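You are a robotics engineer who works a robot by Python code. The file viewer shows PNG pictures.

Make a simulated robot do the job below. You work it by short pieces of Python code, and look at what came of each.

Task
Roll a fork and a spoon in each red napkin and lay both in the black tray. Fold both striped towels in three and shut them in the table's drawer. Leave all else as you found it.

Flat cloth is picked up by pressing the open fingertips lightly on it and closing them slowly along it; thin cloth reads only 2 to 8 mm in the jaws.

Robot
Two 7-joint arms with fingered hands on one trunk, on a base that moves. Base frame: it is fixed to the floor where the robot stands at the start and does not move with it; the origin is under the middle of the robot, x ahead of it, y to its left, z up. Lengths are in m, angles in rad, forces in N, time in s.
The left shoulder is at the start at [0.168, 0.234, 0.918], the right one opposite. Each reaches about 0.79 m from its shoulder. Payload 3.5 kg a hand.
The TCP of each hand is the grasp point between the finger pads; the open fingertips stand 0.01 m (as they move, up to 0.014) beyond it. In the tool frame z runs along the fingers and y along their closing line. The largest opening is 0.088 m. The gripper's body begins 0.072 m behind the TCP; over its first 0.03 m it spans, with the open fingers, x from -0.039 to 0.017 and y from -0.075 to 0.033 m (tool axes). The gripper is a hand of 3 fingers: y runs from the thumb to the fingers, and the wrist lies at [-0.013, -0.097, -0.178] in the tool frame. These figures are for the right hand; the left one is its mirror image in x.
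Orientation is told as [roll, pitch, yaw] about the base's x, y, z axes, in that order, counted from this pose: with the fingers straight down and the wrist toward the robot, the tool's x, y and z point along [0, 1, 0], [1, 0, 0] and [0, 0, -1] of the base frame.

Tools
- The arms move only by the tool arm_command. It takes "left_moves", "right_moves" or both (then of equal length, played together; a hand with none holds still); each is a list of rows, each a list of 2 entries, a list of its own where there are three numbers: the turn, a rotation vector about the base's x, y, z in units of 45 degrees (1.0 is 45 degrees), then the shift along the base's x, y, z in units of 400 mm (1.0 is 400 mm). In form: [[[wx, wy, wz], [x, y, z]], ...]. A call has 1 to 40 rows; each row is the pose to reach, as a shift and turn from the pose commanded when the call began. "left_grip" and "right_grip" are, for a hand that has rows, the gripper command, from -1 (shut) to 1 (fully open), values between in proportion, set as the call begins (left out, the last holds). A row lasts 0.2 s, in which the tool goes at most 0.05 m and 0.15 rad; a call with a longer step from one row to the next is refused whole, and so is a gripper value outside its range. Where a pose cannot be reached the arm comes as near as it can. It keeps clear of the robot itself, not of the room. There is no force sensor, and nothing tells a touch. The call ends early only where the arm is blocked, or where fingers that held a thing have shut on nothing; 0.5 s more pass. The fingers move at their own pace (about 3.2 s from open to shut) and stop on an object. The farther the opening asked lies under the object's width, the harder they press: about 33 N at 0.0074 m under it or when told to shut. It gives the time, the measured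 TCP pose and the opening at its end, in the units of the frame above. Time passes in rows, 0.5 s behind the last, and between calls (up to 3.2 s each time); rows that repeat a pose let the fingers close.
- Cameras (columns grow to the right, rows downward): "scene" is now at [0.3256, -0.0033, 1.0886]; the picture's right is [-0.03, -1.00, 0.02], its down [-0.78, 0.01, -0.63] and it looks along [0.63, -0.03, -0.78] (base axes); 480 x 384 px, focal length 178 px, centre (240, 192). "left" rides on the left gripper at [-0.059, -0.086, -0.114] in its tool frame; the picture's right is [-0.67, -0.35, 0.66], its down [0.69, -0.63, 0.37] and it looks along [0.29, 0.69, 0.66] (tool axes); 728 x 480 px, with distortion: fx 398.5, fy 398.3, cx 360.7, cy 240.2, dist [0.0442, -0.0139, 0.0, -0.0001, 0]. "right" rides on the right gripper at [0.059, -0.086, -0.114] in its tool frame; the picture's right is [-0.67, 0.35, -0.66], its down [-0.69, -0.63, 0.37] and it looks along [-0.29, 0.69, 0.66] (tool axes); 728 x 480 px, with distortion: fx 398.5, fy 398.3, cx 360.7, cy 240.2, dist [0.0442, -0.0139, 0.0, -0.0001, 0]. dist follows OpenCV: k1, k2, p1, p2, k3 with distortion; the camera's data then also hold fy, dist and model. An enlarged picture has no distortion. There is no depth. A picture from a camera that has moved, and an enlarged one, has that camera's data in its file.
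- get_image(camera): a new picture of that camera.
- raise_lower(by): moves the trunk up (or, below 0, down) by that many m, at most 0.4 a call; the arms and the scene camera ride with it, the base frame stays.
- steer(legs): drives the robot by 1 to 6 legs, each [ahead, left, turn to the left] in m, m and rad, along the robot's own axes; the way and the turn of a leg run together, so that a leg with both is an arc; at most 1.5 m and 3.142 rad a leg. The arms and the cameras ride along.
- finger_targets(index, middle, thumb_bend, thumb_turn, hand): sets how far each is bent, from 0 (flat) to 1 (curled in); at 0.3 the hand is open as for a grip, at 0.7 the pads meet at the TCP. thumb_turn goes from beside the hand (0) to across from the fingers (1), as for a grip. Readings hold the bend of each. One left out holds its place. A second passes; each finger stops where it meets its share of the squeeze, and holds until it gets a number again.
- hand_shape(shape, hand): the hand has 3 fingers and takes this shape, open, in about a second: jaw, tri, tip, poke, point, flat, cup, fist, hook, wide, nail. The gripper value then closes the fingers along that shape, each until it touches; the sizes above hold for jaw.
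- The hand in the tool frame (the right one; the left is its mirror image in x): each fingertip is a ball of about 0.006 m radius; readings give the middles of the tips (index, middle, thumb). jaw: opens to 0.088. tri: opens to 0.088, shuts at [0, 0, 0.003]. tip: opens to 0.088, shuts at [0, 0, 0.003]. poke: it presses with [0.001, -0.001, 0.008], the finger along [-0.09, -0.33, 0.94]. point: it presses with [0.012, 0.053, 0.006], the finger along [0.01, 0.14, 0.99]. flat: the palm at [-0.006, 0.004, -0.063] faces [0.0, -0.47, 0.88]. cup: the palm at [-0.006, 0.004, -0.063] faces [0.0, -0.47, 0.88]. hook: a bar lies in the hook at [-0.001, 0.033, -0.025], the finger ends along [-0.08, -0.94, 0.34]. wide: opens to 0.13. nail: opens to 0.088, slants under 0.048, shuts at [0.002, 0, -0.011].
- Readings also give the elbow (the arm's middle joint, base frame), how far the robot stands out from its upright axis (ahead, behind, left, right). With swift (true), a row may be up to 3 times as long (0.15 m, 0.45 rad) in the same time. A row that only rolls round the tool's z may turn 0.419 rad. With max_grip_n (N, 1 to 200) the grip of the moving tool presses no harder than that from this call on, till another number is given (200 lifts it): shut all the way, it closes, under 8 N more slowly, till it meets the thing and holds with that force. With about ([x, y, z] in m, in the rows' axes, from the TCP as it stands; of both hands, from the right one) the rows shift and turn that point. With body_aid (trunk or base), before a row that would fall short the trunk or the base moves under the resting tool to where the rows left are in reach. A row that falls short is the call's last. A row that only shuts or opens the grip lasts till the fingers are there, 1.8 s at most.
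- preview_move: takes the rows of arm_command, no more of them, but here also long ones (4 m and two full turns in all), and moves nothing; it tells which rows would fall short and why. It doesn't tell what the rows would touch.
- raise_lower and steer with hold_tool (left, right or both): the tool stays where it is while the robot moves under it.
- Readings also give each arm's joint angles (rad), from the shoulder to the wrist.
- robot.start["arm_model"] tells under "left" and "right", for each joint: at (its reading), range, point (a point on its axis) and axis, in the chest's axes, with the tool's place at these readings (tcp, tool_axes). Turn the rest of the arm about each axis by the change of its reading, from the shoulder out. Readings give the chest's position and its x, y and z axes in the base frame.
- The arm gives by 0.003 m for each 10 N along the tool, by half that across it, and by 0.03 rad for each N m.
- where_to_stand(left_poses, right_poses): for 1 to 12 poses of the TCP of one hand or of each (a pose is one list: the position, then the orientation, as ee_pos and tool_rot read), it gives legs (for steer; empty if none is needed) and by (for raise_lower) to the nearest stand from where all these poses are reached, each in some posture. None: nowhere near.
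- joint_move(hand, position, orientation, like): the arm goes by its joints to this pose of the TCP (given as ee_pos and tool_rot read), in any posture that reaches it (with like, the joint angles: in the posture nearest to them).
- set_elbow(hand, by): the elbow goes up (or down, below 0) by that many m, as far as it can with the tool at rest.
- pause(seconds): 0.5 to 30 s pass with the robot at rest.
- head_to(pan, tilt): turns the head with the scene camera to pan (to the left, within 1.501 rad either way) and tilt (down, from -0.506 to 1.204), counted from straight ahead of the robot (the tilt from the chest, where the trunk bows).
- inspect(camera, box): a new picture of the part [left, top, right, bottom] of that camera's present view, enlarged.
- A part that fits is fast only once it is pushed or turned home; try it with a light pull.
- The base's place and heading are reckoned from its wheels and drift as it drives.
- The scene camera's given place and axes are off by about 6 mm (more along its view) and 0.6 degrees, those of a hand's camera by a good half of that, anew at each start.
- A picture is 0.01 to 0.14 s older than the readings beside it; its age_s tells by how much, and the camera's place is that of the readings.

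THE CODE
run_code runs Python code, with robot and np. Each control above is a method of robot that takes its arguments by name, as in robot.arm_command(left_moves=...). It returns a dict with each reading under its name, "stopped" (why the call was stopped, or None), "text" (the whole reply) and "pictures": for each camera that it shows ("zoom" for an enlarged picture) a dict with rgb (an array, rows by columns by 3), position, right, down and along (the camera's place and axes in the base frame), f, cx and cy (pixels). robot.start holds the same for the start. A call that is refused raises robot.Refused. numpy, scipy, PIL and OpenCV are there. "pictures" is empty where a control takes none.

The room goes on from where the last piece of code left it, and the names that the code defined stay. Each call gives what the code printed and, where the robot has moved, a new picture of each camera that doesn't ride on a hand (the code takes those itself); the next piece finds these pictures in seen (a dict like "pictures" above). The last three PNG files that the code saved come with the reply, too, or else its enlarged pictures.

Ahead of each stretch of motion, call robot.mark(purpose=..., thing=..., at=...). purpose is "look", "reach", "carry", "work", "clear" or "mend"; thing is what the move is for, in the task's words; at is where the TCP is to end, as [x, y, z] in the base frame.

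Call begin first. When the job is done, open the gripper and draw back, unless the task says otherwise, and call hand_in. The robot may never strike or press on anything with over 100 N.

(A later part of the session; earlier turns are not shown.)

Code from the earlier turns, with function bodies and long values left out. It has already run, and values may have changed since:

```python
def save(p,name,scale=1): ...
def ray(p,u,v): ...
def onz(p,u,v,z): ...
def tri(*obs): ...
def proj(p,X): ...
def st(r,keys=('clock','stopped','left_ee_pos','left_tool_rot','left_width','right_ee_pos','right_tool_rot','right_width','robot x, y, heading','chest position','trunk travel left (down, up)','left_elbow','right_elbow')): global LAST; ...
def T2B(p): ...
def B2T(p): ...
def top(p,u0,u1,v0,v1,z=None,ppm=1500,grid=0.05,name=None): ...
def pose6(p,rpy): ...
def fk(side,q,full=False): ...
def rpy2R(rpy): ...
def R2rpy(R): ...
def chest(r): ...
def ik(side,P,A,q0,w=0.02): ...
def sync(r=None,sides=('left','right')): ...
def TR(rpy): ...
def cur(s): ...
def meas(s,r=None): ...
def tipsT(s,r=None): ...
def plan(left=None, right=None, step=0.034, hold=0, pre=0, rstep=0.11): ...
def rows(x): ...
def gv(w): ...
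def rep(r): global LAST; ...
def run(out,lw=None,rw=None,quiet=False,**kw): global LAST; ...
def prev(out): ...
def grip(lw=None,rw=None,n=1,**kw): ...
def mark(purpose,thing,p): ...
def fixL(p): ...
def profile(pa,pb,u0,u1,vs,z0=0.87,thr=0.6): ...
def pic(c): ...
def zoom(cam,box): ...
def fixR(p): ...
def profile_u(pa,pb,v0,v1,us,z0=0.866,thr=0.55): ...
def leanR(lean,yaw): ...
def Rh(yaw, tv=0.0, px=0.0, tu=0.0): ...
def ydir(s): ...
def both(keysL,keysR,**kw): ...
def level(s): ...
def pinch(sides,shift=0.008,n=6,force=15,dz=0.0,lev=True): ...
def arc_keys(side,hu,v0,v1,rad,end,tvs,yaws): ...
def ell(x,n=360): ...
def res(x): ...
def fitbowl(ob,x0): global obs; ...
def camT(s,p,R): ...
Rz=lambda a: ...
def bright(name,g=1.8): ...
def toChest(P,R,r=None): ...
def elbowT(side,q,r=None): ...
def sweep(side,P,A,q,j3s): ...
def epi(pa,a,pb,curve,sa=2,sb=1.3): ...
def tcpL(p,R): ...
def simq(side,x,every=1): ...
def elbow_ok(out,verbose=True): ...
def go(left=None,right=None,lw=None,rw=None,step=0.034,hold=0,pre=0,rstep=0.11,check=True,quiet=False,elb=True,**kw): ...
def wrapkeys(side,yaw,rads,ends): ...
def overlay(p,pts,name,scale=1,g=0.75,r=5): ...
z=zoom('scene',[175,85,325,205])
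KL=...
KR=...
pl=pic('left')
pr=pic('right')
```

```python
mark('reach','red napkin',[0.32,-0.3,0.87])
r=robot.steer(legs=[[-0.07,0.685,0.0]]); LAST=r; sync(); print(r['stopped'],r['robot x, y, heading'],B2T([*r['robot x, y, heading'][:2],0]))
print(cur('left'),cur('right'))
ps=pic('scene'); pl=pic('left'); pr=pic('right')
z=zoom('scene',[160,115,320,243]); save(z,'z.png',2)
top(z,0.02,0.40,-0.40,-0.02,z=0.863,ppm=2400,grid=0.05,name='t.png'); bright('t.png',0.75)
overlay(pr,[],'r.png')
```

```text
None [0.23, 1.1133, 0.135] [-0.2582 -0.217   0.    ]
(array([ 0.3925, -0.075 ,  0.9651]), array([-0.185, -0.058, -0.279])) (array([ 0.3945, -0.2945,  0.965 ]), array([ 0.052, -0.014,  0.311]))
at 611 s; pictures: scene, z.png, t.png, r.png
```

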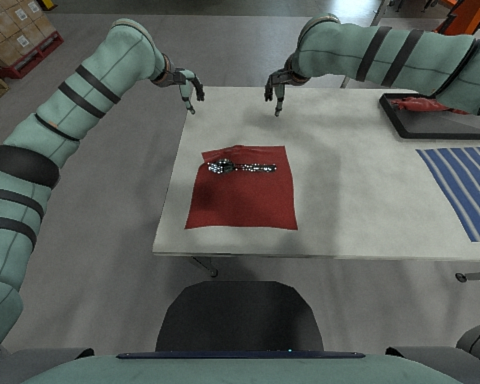

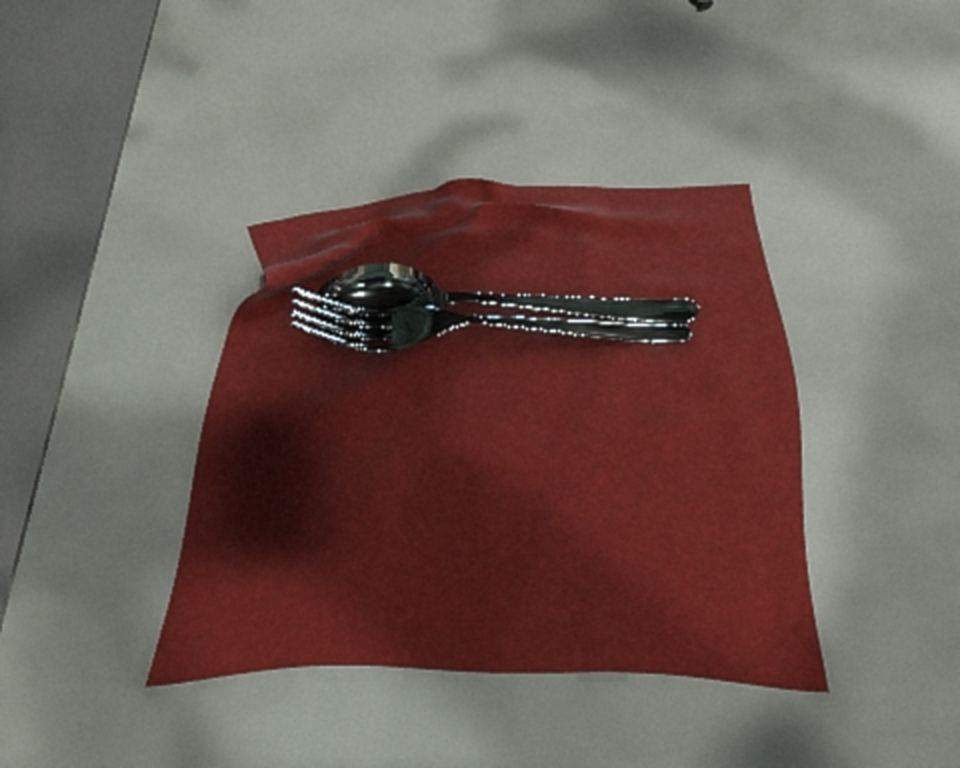

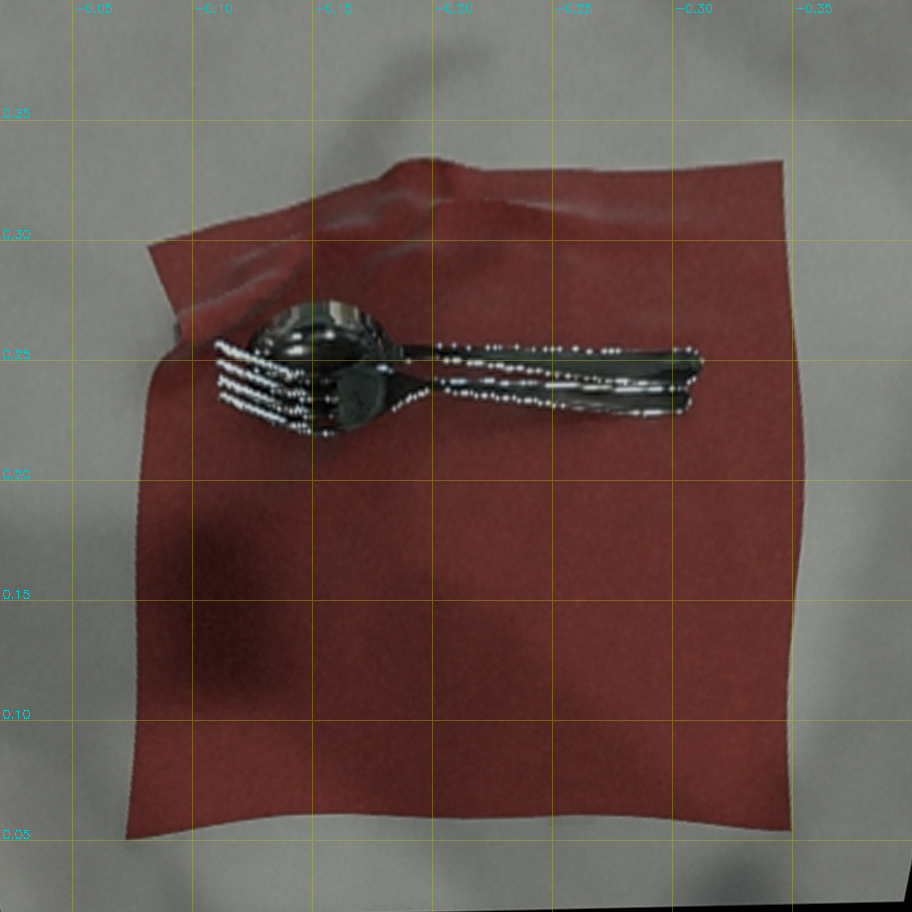

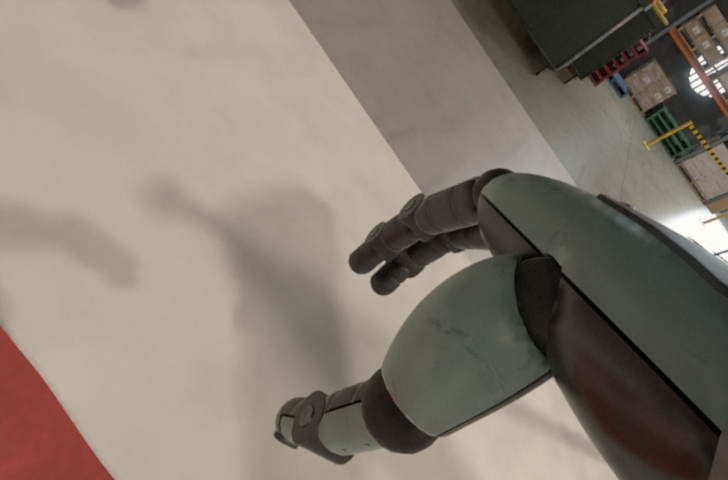

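```python
GL=np.array([0.2925,-0.116]); GR=np.array([0.316,-0.314])
OL=Rh(-1.32,tv=-0.0); OR=Rh(1.57,tv=0.0)
mark('reach','red napkin',[*GR,0.867])
go(left=[([0.33,-0.10,0.935],Rh(-0.9,tu=-0.08)),([*GL,0.895],OL)],right=[([0.345,-0.305,0.935],Rh(1.05)),([*GR,0.895],OR)],lw=0.032,rw=0.032)
pl=pic('left'); pr=pic('right')
tl=tipsT('left'); tr=tipsT('right'); print(tl,tr)
pts=[[*t[:2],0.862] for t in tl]+[[*t[:2],0.862] for t in tr]
overlay(pl,pts,'l.png'); overlay(pr,pts,'r.png')
```

```text
12 rows: every row is in reach
left elbow clearance 0.07 at [0.07  0.161 0.996] end q [ 1.14  0.72 -0.64  1.55  1.91 -1.57 -0.04] min|j6| 1.42
right elbow clearance 0.148 at [ 0.103 -0.589  1.074] end q [ 1.42  0.88 -1.1   1.35  2.33 -1.35 -0.53] min|j6| 1.03
t 614.1 stopped None 
  left: [ 0.2923 -0.1139  0.8952] [-0.005 -0.007 -1.318] w=0.0331 err=[-0.4704  2.0774  0.2   ] 
  right: [ 0.3159 -0.3129  0.8951] [-0.002 -0.002  1.566] w=0.0331 err=[-0.235  1.073  0.1  ]
  NOTE ["left joints allow a turn about the tool's z of: [1.396, -2.094]", "right joints allow a turn about the tool's z of: [3.142, -1.047]"]
  elbows [0.068 0.168 1.   ] [ 0.101 -0.592  1.083]
[[ 0.2919 -0.1368  0.8921]
 [ 0.307  -0.1329  0.8921]
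 [ 0.2873 -0.0924  0.8933]] [[ 0.3115 -0.2907  0.8924]
 [ 0.3248 -0.2911  0.8929]
 [ 0.3158 -0.3358  0.892 ]]
at 614 s; pictures: scene, l.png, r.png
```

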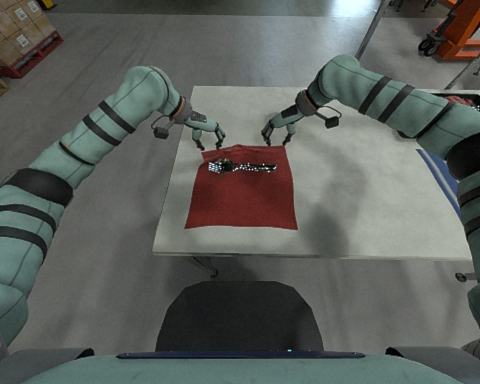

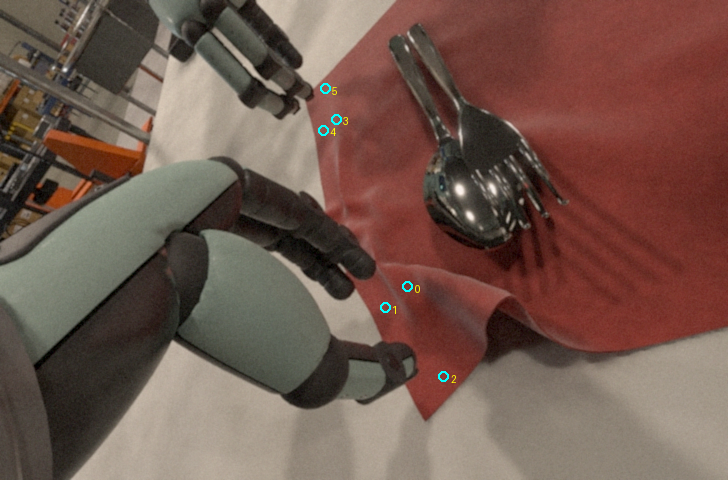

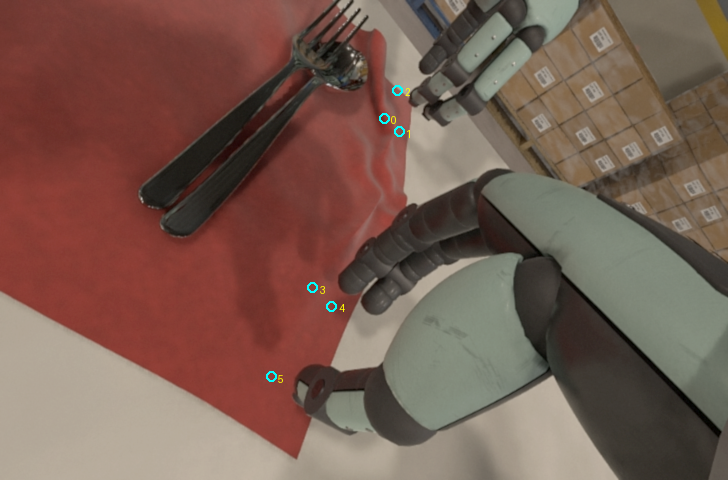

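```python
GL=np.array([0.2928,-0.115]); GR=np.array([0.318,-0.314])
OL=Rh(-1.32,tv=0.0); OR=Rh(1.57,tv=-0.03)
go(left=[([*GL,0.867],OL)],right=[([*GR,0.867],OR)],step=0.015,quiet=True)
print(tipsT('left'),tipsT('right'))
pinch(['left','right'],shift=0.008,force=15)
mark('work','red napkin',[0.2,-0.315,0.875])
cl=cur('left')[0]; cr=cur('right')[0]; print(cl,cr)
go(left=[([cl[0]+0.004,cl[1]+0.004,0.892],OL)],right=[([cr[0]-0.003,cr[1]-0.002,0.892],OR)],step=0.012)
pl=pic('left'); pr=pic('right')
overlay(pl,[],'l.png'); overlay(pr,[],'r.png'); save(zoom('scene',[175,105,305,209]),'z.png',2)
```

```text
2 rows: every row is in reach
[[ 0.2913 -0.1358  0.8668]
 [ 0.3064 -0.1319  0.8668]
 [ 0.2868 -0.0914  0.868 ]] [[ 0.3131 -0.2908  0.8677]
 [ 0.3263 -0.2902  0.8685]
 [ 0.3174 -0.3349  0.8672]]
t 616.9 stopped None 
  left: [ 0.2937 -0.1217  0.871 ] [ 0.002 -0.026 -1.319] w=0.0 err=[-1.2152  0.9203  4.    ] 
  right: [ 0.3175 -0.3029  0.8709] [-0.035 -0.002  1.567] w=0.0 err=[-0.8101  2.9956  3.9   ]
  NOTE ["left joints allow a turn about the tool's z of: [1.571, -2.094]", "right joints allow a turn about the tool's z of: [3.142, -1.396]"]
left [[-0.005, -0.0002, 0.0026], [0.009, 0.0003, 0.004], [0.0016, -0.0038, 0.0031]] [0.71, 0.71, 0.7, 1.0]
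right [[0.0048, 0.003, 0.004], [-0.0089, 0.002, 0.0037], [0.0004, -0.0104, 0.0029]] [0.7, 0.71, 0.67, 1.0]
[ 0.2948 -0.1227  0.867 ] [ 0.318 -0.306  0.867]
3 rows: every row is in reach
left elbow clearance 0.061 at [0.067 0.156 0.987] end q [ 1.17  0.71 -0.68  1.5   1.92 -1.55 -0.08] min|j6| 1.51
right elbow clearance 0.142 at [ 0.102 -0.583  1.068] end q [ 1.43  0.89 -1.13  1.37  2.3  -1.29 -0.55] min|j6| 1.28
t 618.2 stopped None 
  left: [ 0.2986 -0.1169  0.8918] [ 0.    -0.002 -1.318] w=0.0 err=[-0.4298  1.7877 -0.2   ] 
  right: [ 0.3152 -0.3068  0.8919] [-0.031  0.002  1.568] w=0.0 err=[ 0.0406  1.2266 -0.1   ]
  NOTE ["left joints allow a turn about the tool's z of: [1.396, -2.094]", "right joints allow a turn about the tool's z of: [3.142, -1.222]"]
  elbows [0.072 0.162 1.   ] [ 0.101 -0.592  1.079]
at 619 s; pictures: scene, l.png, r.png, z.png
```

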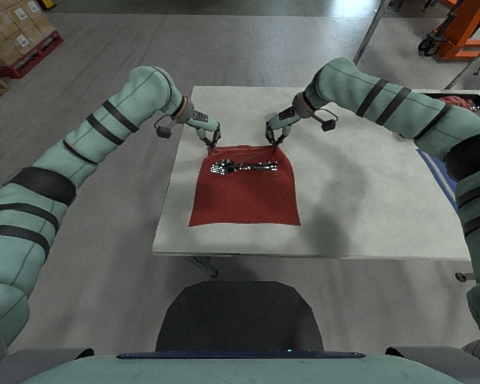

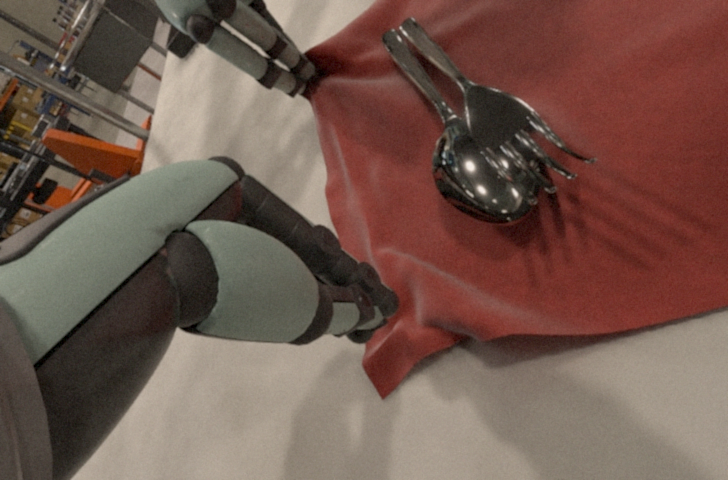

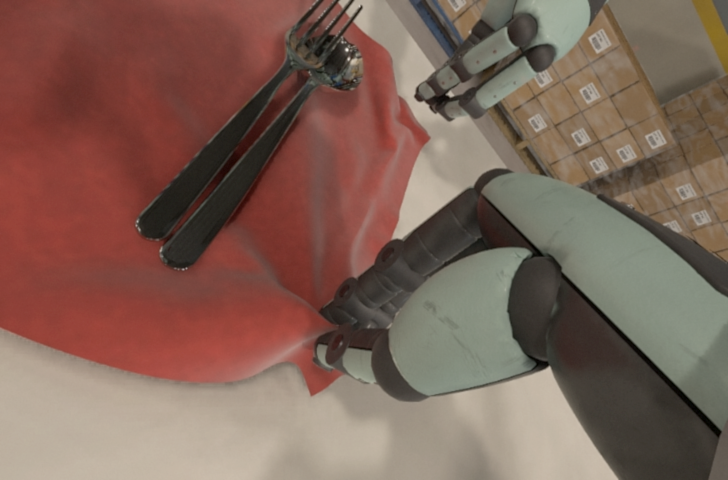

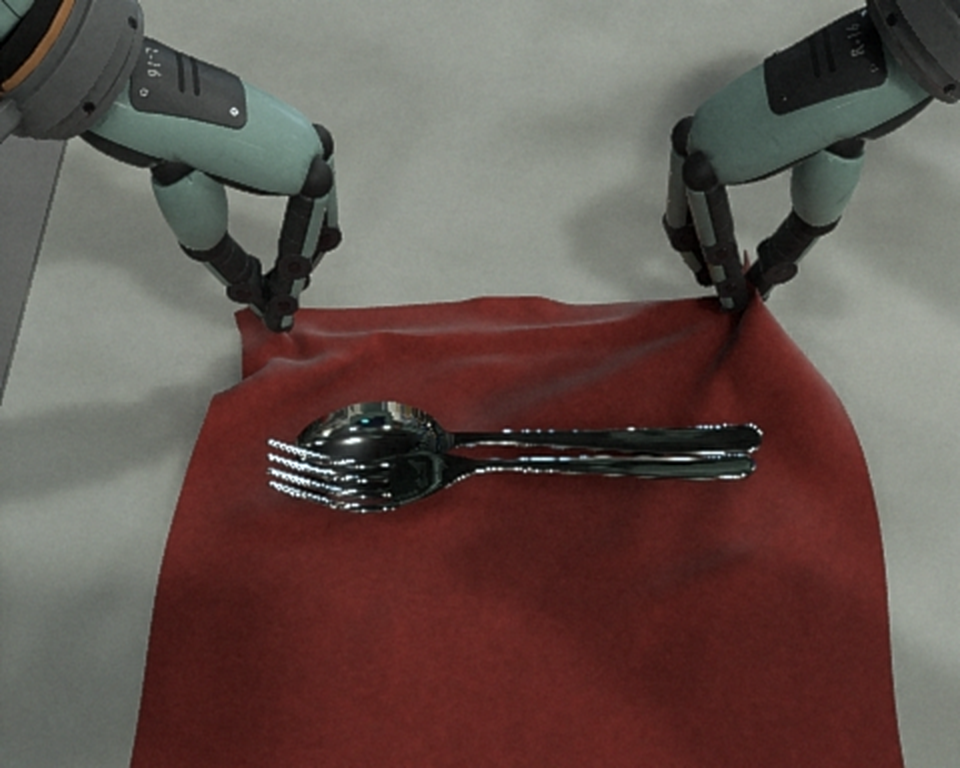

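```python
z=zoom('scene',[175,105,305,209])
top(z,0.2,0.36,-0.24,-0.04,z=0.863,ppm=4000,grid=0.02,name='t.png'); bright('t.png',0.75)
top(pl,0.2,0.36,-0.24,-0.04,z=0.863,ppm=4000,grid=0.02,name='tl.png'); bright('tl.png',0.75)
top(pr,0.2,0.36,-0.24,-0.04,z=0.863,ppm=4000,grid=0.02,name='tr.png')
```

```text
at 619 s; pictures: t.png, tl.png, tr.png
```

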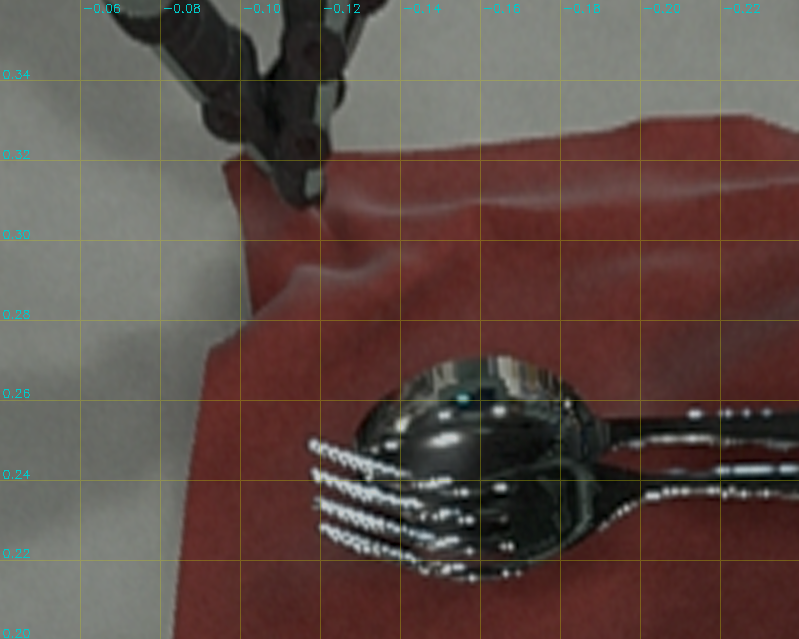

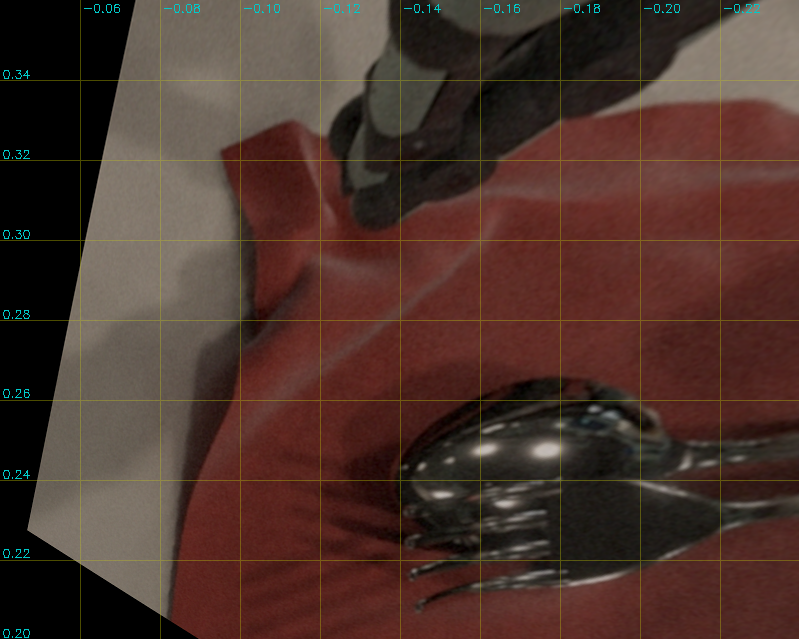

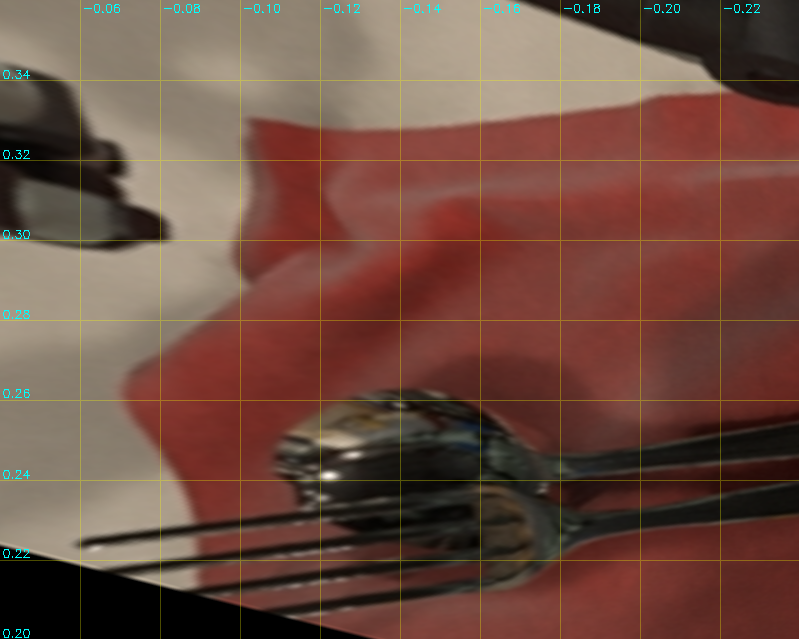

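```python
GL=np.array([0.3095,-0.134]); OL=Rh(-1.52,tv=-0.03,px=0.0)
mark('mend','red napkin',[*GL,0.867])
go(left=[([*GL,0.885],OL)],lw=0.032,hold=3,quiet=True)
go(left=[([*GL,0.8665],OL)],step=0.015,quiet=True)
print(tipsT('left'))
pinch(['left'],shift=0.008,force=15)
mark('work','red napkin',[0.2,-0.315,0.875])
cl=cur('left')[0]; print(cl)
go(left=[([cl[0]-0.003,cl[1]+0.006,0.892],OL)],step=0.012)
pl=pic('left'); pr=pic('right')
overlay(pl,[],'l.png'); overlay(pr,[],'r.png'); save(zoom('scene',[175,105,305,209]),'z.png',2)
```

```text
5 rows: every row is in reach
2 rows: every row is in reach
[[ 0.3047 -0.1542  0.8664]
 [ 0.318  -0.1543  0.8667]
 [ 0.3077 -0.1092  0.8671]]
t 622.8 stopped None 
  left: [ 0.3092 -0.1405  0.8708] [ 0.028 -0.014 -1.516] w=0.0 err=[-0.8436  1.3981  4.3   ] 
  right: [ 0.3144 -0.3063  0.8919] [-0.033  0.002  1.568] w=0.0 err=[-0.7594  1.6266 -0.1   ]
  NOTE ["left joints allow a turn about the tool's z of: [1.222, -2.269]"]
left [[-0.006, -0.0003, 0.0028], [0.0093, -0.0029, 0.0023], [0.0007, -0.0092, 0.003]] [0.7, 0.72, 0.7, 1.0]
[ 0.3099 -0.142   0.8665]
3 rows: every row is in reach
left elbow clearance 0.067 at [0.085 0.126 0.993] end q [ 1.23  0.64 -0.68  1.37  2.01 -1.63 -0.28] min|j6| 1.6
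t 623.9 stopped None 
  left: [ 0.3061 -0.1352  0.8921] [ 0.026 -0.005 -1.517] w=0.0 err=[-0.875  0.682  0.1  ] 
  right: [ 0.3149 -0.3061  0.8923] [-0.033  0.     1.568] w=0.0 err=[-0.3594  1.8266  0.3   ]
  NOTE ["left joints allow a turn about the tool's z of: [1.396, -2.269]"]
  elbows [0.086 0.137 1.004] [ 0.101 -0.592  1.079]
at 625 s; pictures: scene, l.png, r.png, z.png
```

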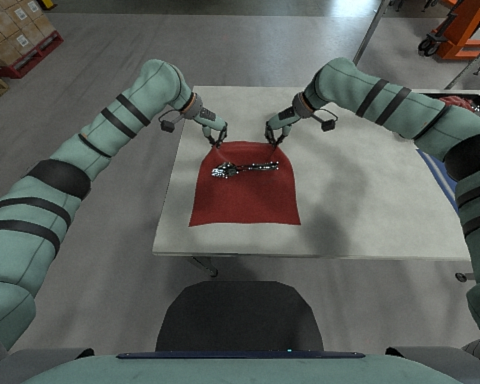

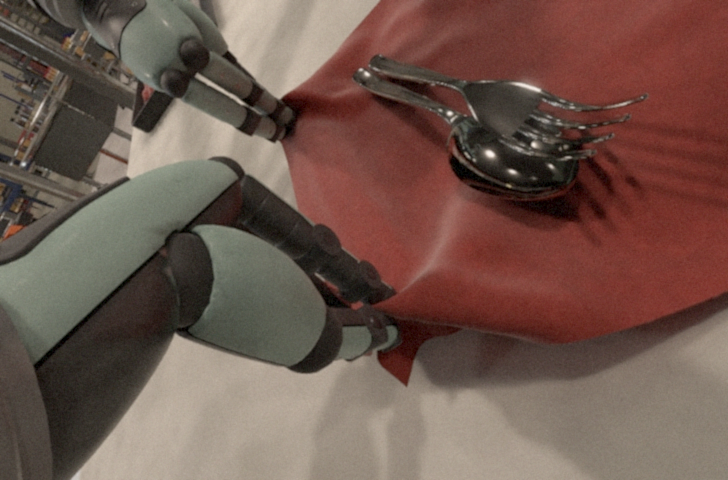

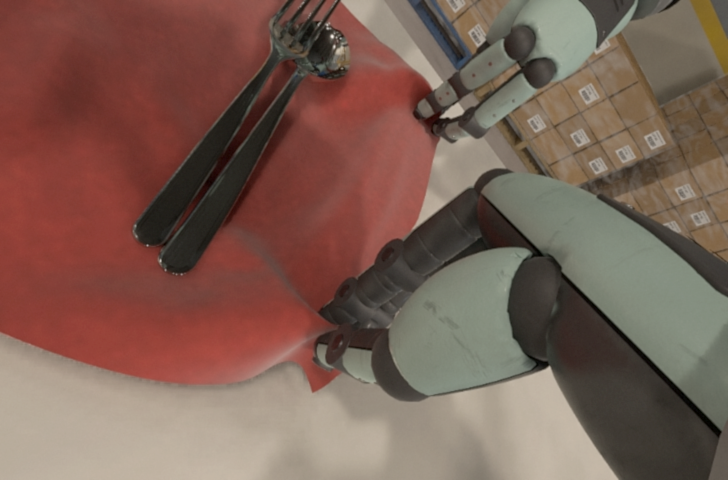

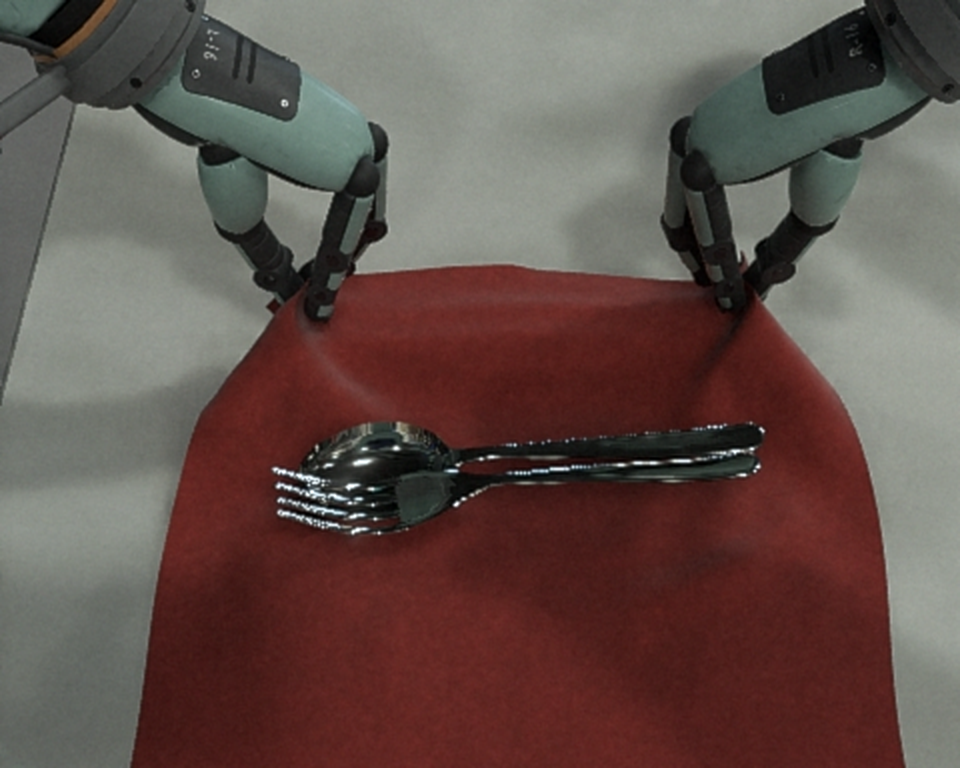

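```python
z=zoom('scene',[160,115,320,243])
top(z,0.02,0.40,-0.40,-0.02,z=0.866,ppm=2400,grid=0.02,name='t.png'); bright('t.png',0.75)
print(tipsT('left'),tipsT('right'))
```

```text
[[ 0.2999 -0.1364  0.8886]
 [ 0.3153 -0.1318  0.89  ]
 [ 0.3064 -0.126   0.8891]] [[ 0.309  -0.3054  0.8896]
 [ 0.3213 -0.3051  0.8889]
 [ 0.3141 -0.3136  0.8891]]
at 625 s; pictures: t.png
```

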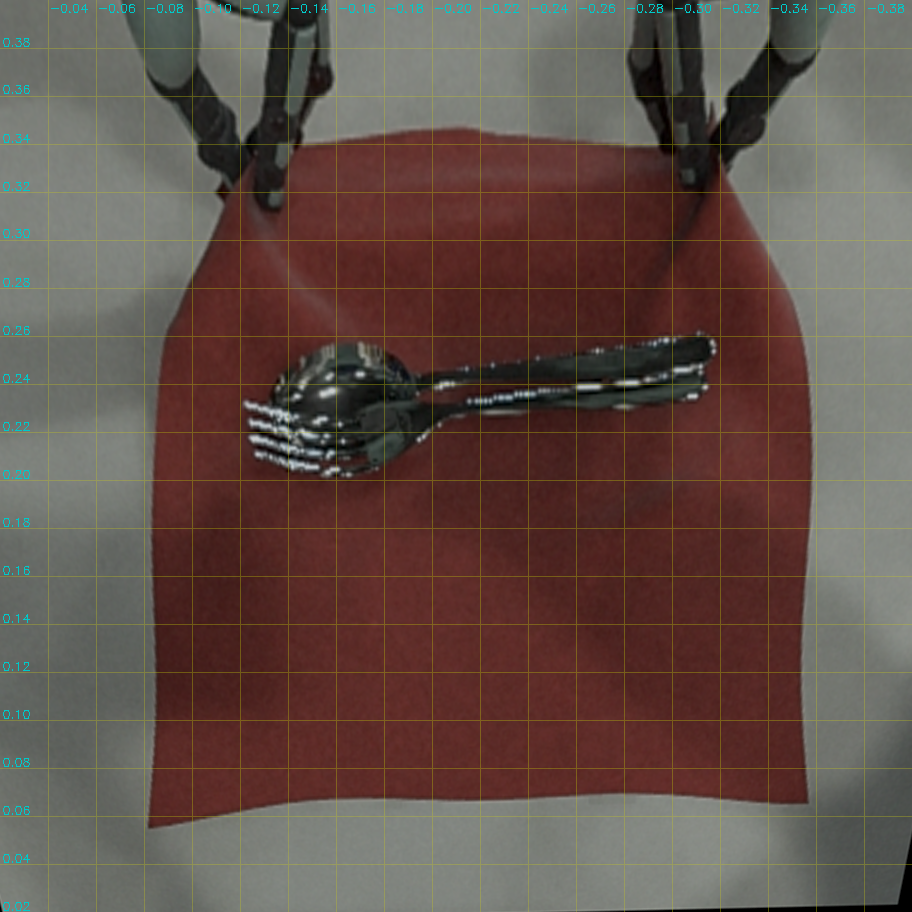

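```python
tvs=[-0.06,-0.12,-0.2,-0.28,-0.33]
KL=[([u,-0.135,z],Rh(-1.54,tv=t)) for (u,z),t in zip([(0.2906,0.914),(0.2624,0.927),(0.2315,0.924),(0.206,0.908),(0.190,0.891)],tvs)]
KR=[([u,-0.308,z],Rh(1.57,tv=t)) for (u,z),t in zip([(0.298,0.9135),(0.269,0.927),(0.236,0.925),(0.208,0.906),(0.192,0.877)],tvs)]
go(left=KL,right=KR,step=0.018)
pl=pic('left'); pr=pic('right')
overlay(pl,[],'l.png'); overlay(pr,[],'r.png'); save(zoom('scene',[175,125,305,229]),'z.png',2)
```

```text
9 rows: every row is in reach
left elbow clearance 0.035 at [0.022 0.203 0.961] end q [ 0.92  0.82 -0.63  2.15  1.6  -1.48 -0.02] min|j6| 1.48
right elbow clearance 0.146 at [ 0.039 -0.67   1.072] end q [ 1.21  1.19 -1.1   2.2   1.54 -0.94 -0.1 ] min|j6| 0.94
t 627.5 stopped None 
  left: [ 0.1891 -0.1337  0.8915] [ 0.326 -0.018 -1.544] w=0.0 err=[-1.0276  1.2134  0.5   ] 
  right: [ 0.1919 -0.3058  0.8783] [-0.333 -0.002  1.575] w=0.0 err=[-0.3656  2.1412  1.3   ]
  NOTE ["left joints allow a turn about the tool's z of: [4.363, -2.269]", "right joints allow a turn about the tool's z of: [2.443, -4.189]"]
  elbows [0.019 0.206 0.962] [ 0.041 -0.67   1.084]
at 628 s; pictures: scene, l.png, r.png, z.png
```

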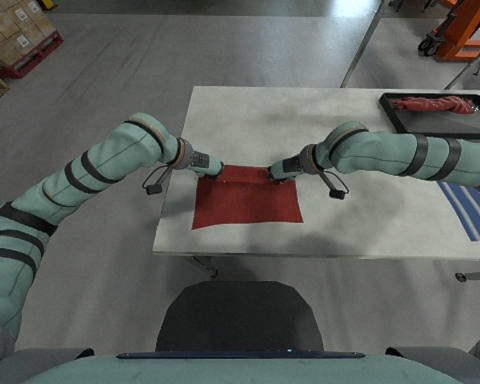

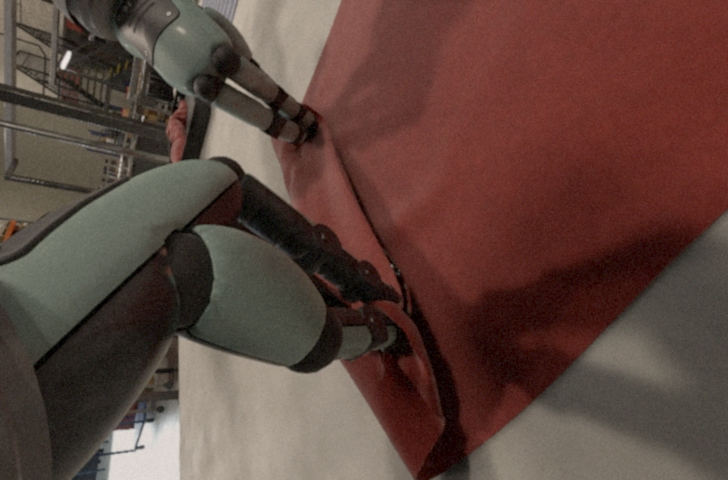

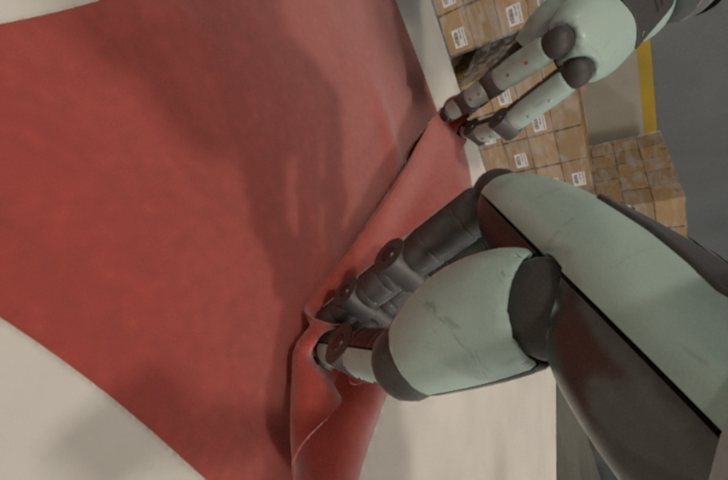

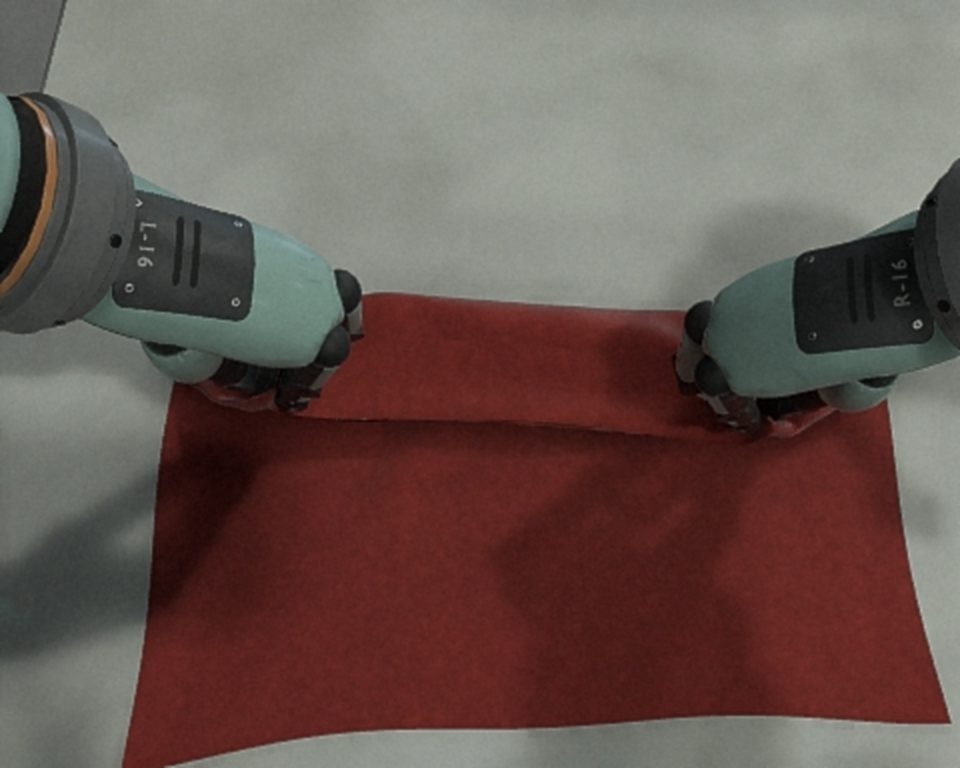

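```python
grip(lw=0.024,rw=0.024,n=3)
mark('reach','red napkin',[0.08,-0.325,0.867])
go(left=[([0.183,-0.134,0.912],Rh(-1.54,tv=-0.3)),([0.13,-0.122,0.925],Rh(-1.55,tv=-0.12)),([0.078,-0.116,0.905],Rh(-1.57,tv=-0.03))],
   right=[([0.185,-0.308,0.905],Rh(1.57,tv=-0.3)),([0.135,-0.32,0.925],Rh(1.57,tv=-0.12)),([0.085,-0.328,0.905],Rh(1.57,tv=-0.03))],lw=0.032,rw=0.032,step=0.028)
pl=pic('left'); pr=pic('right')
tl=tipsT('left'); tr=tipsT('right'); print(tl,tr)
pts=[[*t[:2],0.862] for t in tl]+[[*t[:2],0.862] for t in tr]
overlay(pl,pts,'l.png'); overlay(pr,pts,'r.png')
z=zoom('scene',[160,125,320,253])
top(z,0.0,0.32,-0.42,-0.02,z=0.865,ppm=2400,grid=0.02,name='t.png'); bright('t.png',0.75)
```

```text
t 629.2 stopped None 
  left: [ 0.1893 -0.1327  0.8909] [ 0.325 -0.016 -1.544] w=0.0261 err=[-0.9276  2.2134 -0.1   ] 
  right: [ 0.1922 -0.3069  0.8776] [-0.332  0.     1.573] w=0.025 err=[0.0344 1.1412 0.6   ]
  NOTE ["left joints allow a turn about the tool's z of: [4.363, -2.269]", "right joints allow a turn about the tool's z of: [2.443, -4.189]"]
6 rows: every row is in reach
left elbow clearance 0.05 at [0.028 0.206 0.976] end q [ 0.92  1.01 -0.64  2.39  1.92 -1.5   0.23] min|j6| 1.5
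right elbow clearance 0.172 at [ 0.04  -0.671  1.098] end q [ 1.3   1.39 -1.15  2.43  1.9  -0.95 -0.02] min|j6| 0.93
t 631.2 stopped None 
  left: [ 0.077  -0.1142  0.9051] [ 0.026  0.    -1.571] w=0.0328 err=[-1.1872  1.6905  0.1   ] 
  right: [ 0.0849 -0.3266  0.9049] [-0.03  -0.003  1.567] w=0.0316 err=[-0.2673  1.387  -0.1   ]
  NOTE ["left joints allow a turn about the tool's z of: [4.014, -0.349]", "right joints allow a turn about the tool's z of: [0.175, -4.014]"]
  elbows [0.001 0.243 0.994] [ 0.007 -0.697  1.121]
[[ 0.071  -0.1365  0.9018]
 [ 0.0866 -0.1359  0.9023]
 [ 0.0769 -0.0927  0.9033]] [[ 0.0802 -0.3048  0.9019]
 [ 0.0957 -0.3047  0.9025]
 [ 0.0847 -0.3501  0.9033]]
at 631 s; pictures: scene, l.png, r.png, t.png
```

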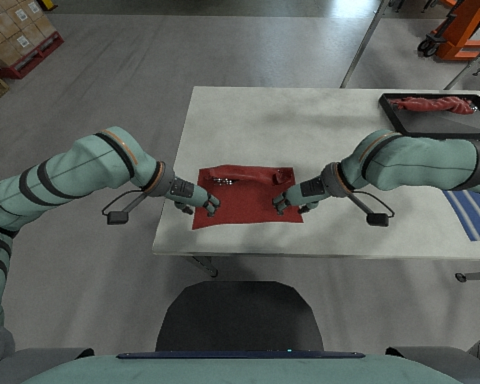

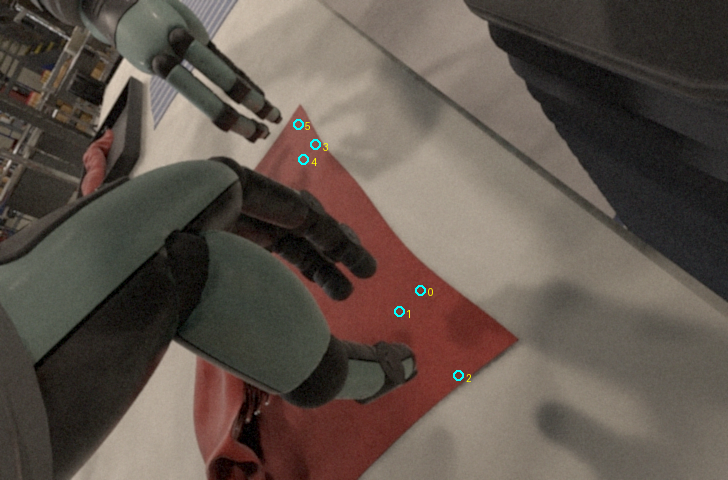

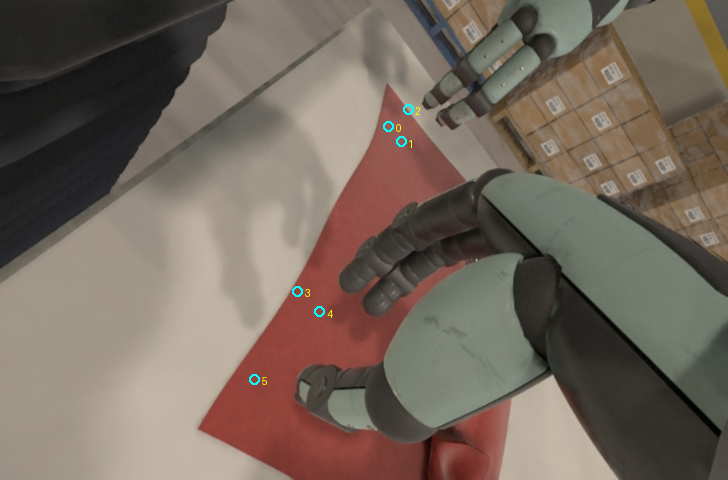

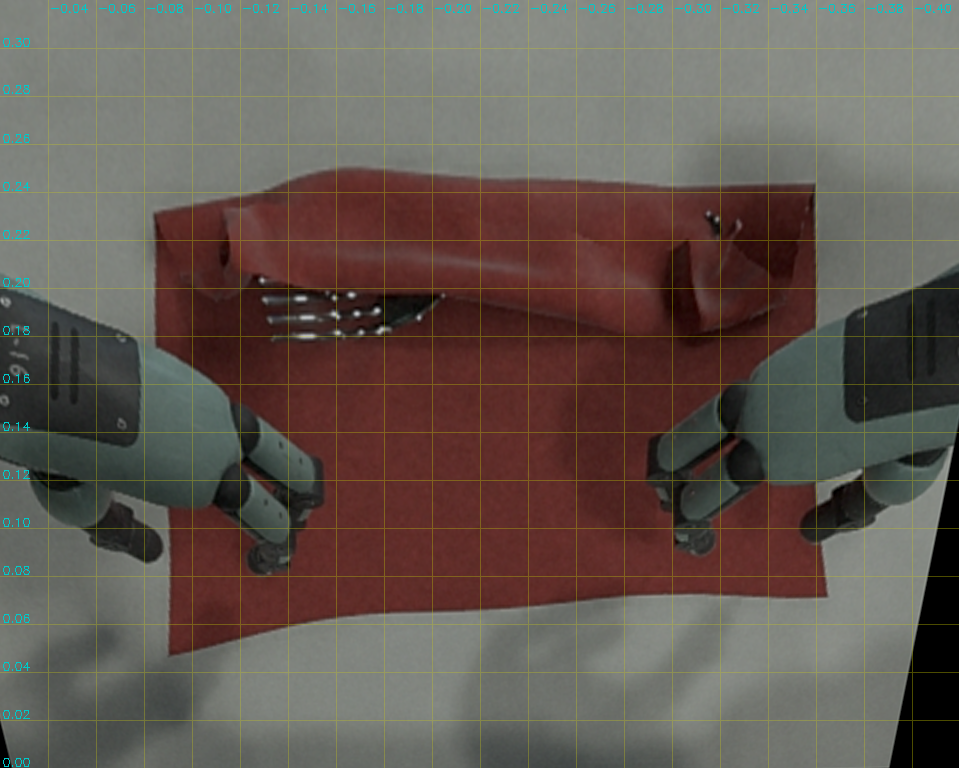

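```python
z1=zoom('scene',[255,158,305,198]); save(z1,'z1.png',2); bright('z1.png',0.7)
z2=zoom('scene',[190,155,250,203]); save(z2,'z2.png',2); bright('z2.png',0.7)
z3=zoom('right',[400,360,580,480]); save(z3,'z3.png',1)
```

```text
at 631 s; pictures: z1.png, z2.png, z3.png
```

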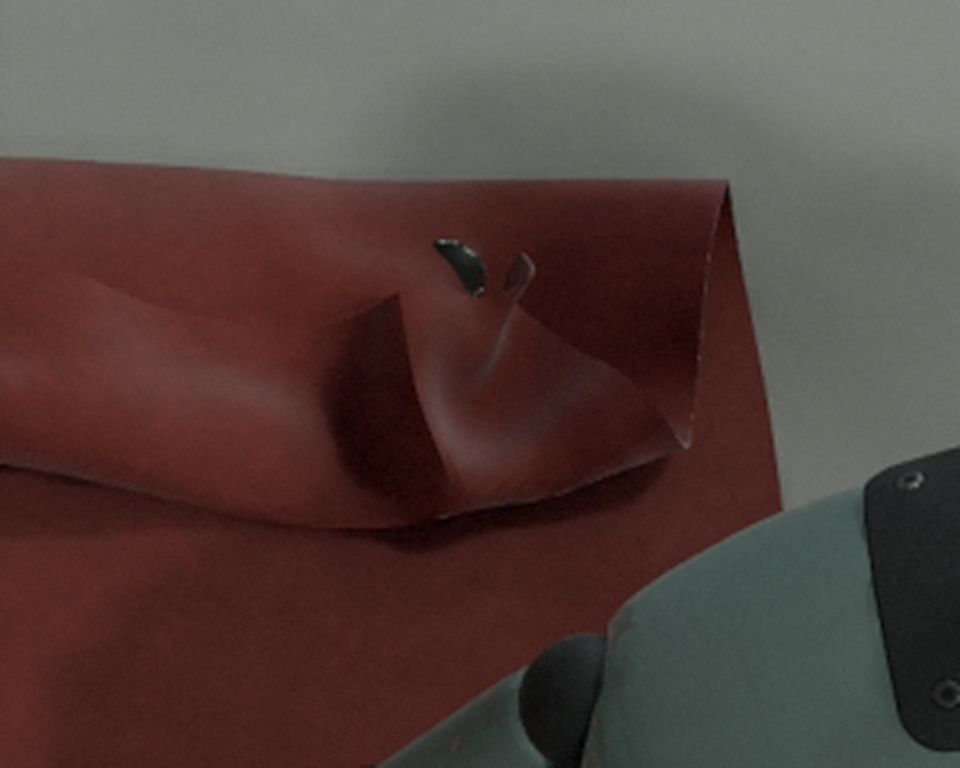

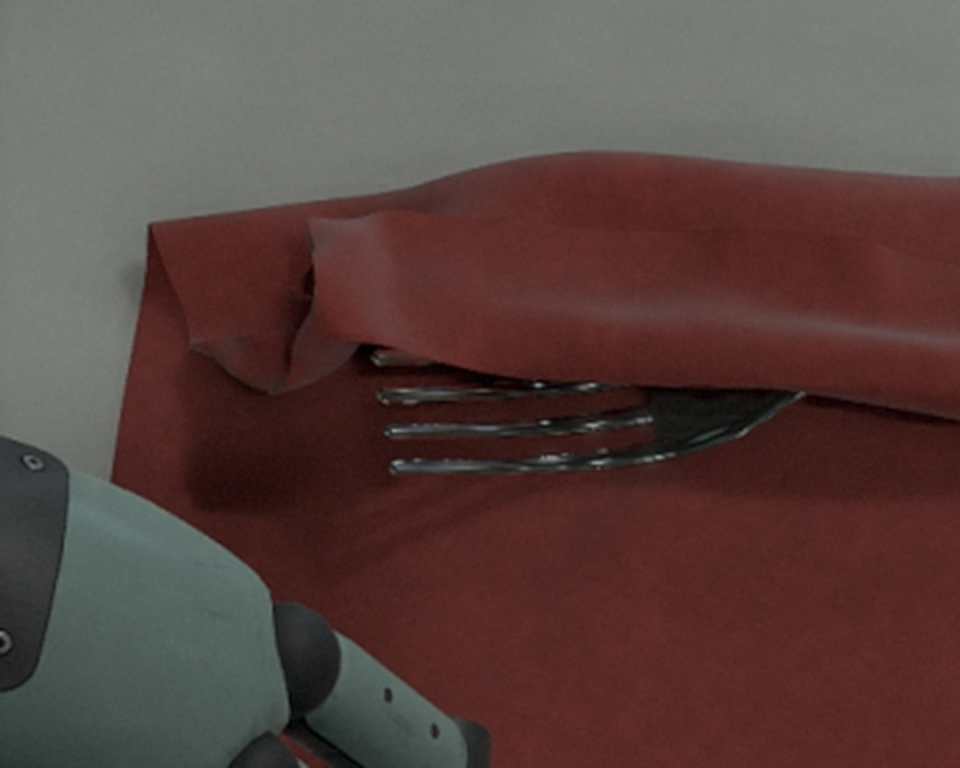

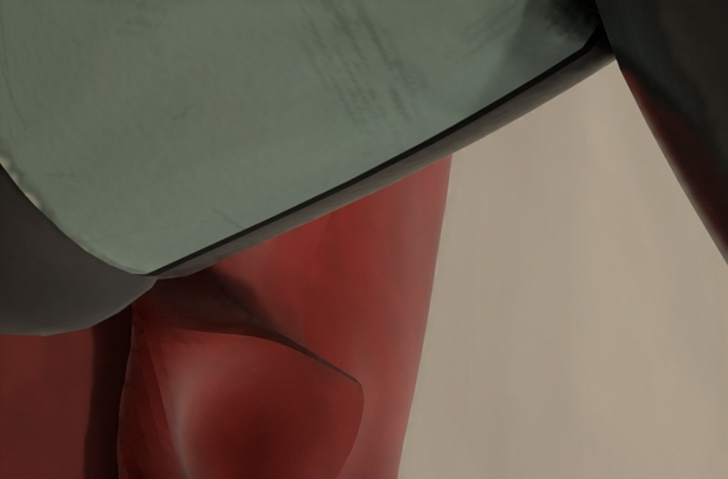

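```python
GL=np.array([0.0745,-0.1235]); GR=np.array([0.0875,-0.332])
OL=Rh(-1.53,tv=-0.03); OR=Rh(1.57,tv=-0.03)
go(left=[([*GL,0.8665],OL)],right=[([*GR,0.8665],OR)],step=0.015,quiet=True)
print(tipsT('left'),tipsT('right'))
pinch(['left','right'],shift=0.008,force=15)
mark('work','red napkin',[0.305,-0.33,0.875])
cl=cur('left')[0]; cr=cur('right')[0]; print(cl,cr)
go(left=[([cl[0]+0.004,cl[1]+0.004,0.892],OL)],right=[([cr[0]+0.004,cr[1]-0.004,0.892],OR)],step=0.012)
pl=pic('left'); pr=pic('right')
overlay(pl,[],'l.png'); overlay(pr,[],'r.png'); save(zoom('scene',[175,140,315,252]),'z.png',2)
```

```text
3 rows: every row is in reach
[[ 0.0681 -0.143   0.8667]
 [ 0.083  -0.1428  0.8672]
 [ 0.0718 -0.0979  0.868 ]] [[ 0.0816 -0.3083  0.8674]
 [ 0.097  -0.3082  0.868 ]
 [ 0.0878 -0.3516  0.8685]]
t 634.2 stopped None 
  left: [ 0.0731 -0.1294  0.8706] [ 0.031 -0.024 -1.534] w=0.0 err=[-1.9121  1.8457  4.1   ] 
  right: [ 0.0867 -0.3226  0.871 ] [-0.031 -0.019  1.568] w=0.0 err=[-0.9981  1.3258  4.5   ]
  NOTE ["left joints allow a turn about the tool's z of: [4.363, -0.349]", "right joints allow a turn about the tool's z of: [0.349, -4.014]"]
left [[-0.0067, 0.0022, 0.0046], [0.0092, -0.0011, 0.0032], [0.0008, -0.0099, 0.003]] [0.7, 0.72, 0.68, 1.0]
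right [[0.0049, 0.0038, 0.0029], [-0.01, -0.0017, 0.0031], [-0.0008, -0.0105, 0.0031]] [0.7, 0.72, 0.68, 1.0]
[ 0.0748 -0.1315  0.8665] [ 0.0875 -0.324   0.8665]
3 rows: every row is in reach
left elbow clearance 0.04 at [-0.007  0.23   0.965] end q [ 0.9   0.95 -0.68  2.38  1.83 -1.51  0.28] min|j6| 1.48
right elbow clearance 0.172 at [ 0.008 -0.694  1.098] end q [ 1.27  1.36 -1.16  2.39  1.87 -0.94 -0.05] min|j6| 0.9
t 635.5 stopped None 
  left: [ 0.0785 -0.1256  0.8925] [ 0.03  -0.007 -1.532] w=0.0 err=[-0.5267  1.8132  0.5   ] 
  right: [ 0.0914 -0.3261  0.8925] [-0.03   0.     1.569] w=0.0 err=[-0.3306  1.8404  0.5   ]
  NOTE ["left joints allow a turn about the tool's z of: [4.189, -0.349]", "right joints allow a turn about the tool's z of: [0.175, -4.014]"]
  elbows [0.003 0.234 0.98 ] [ 0.011 -0.694  1.112]
at 636 s; pictures: scene, l.png, r.png, z.png
```

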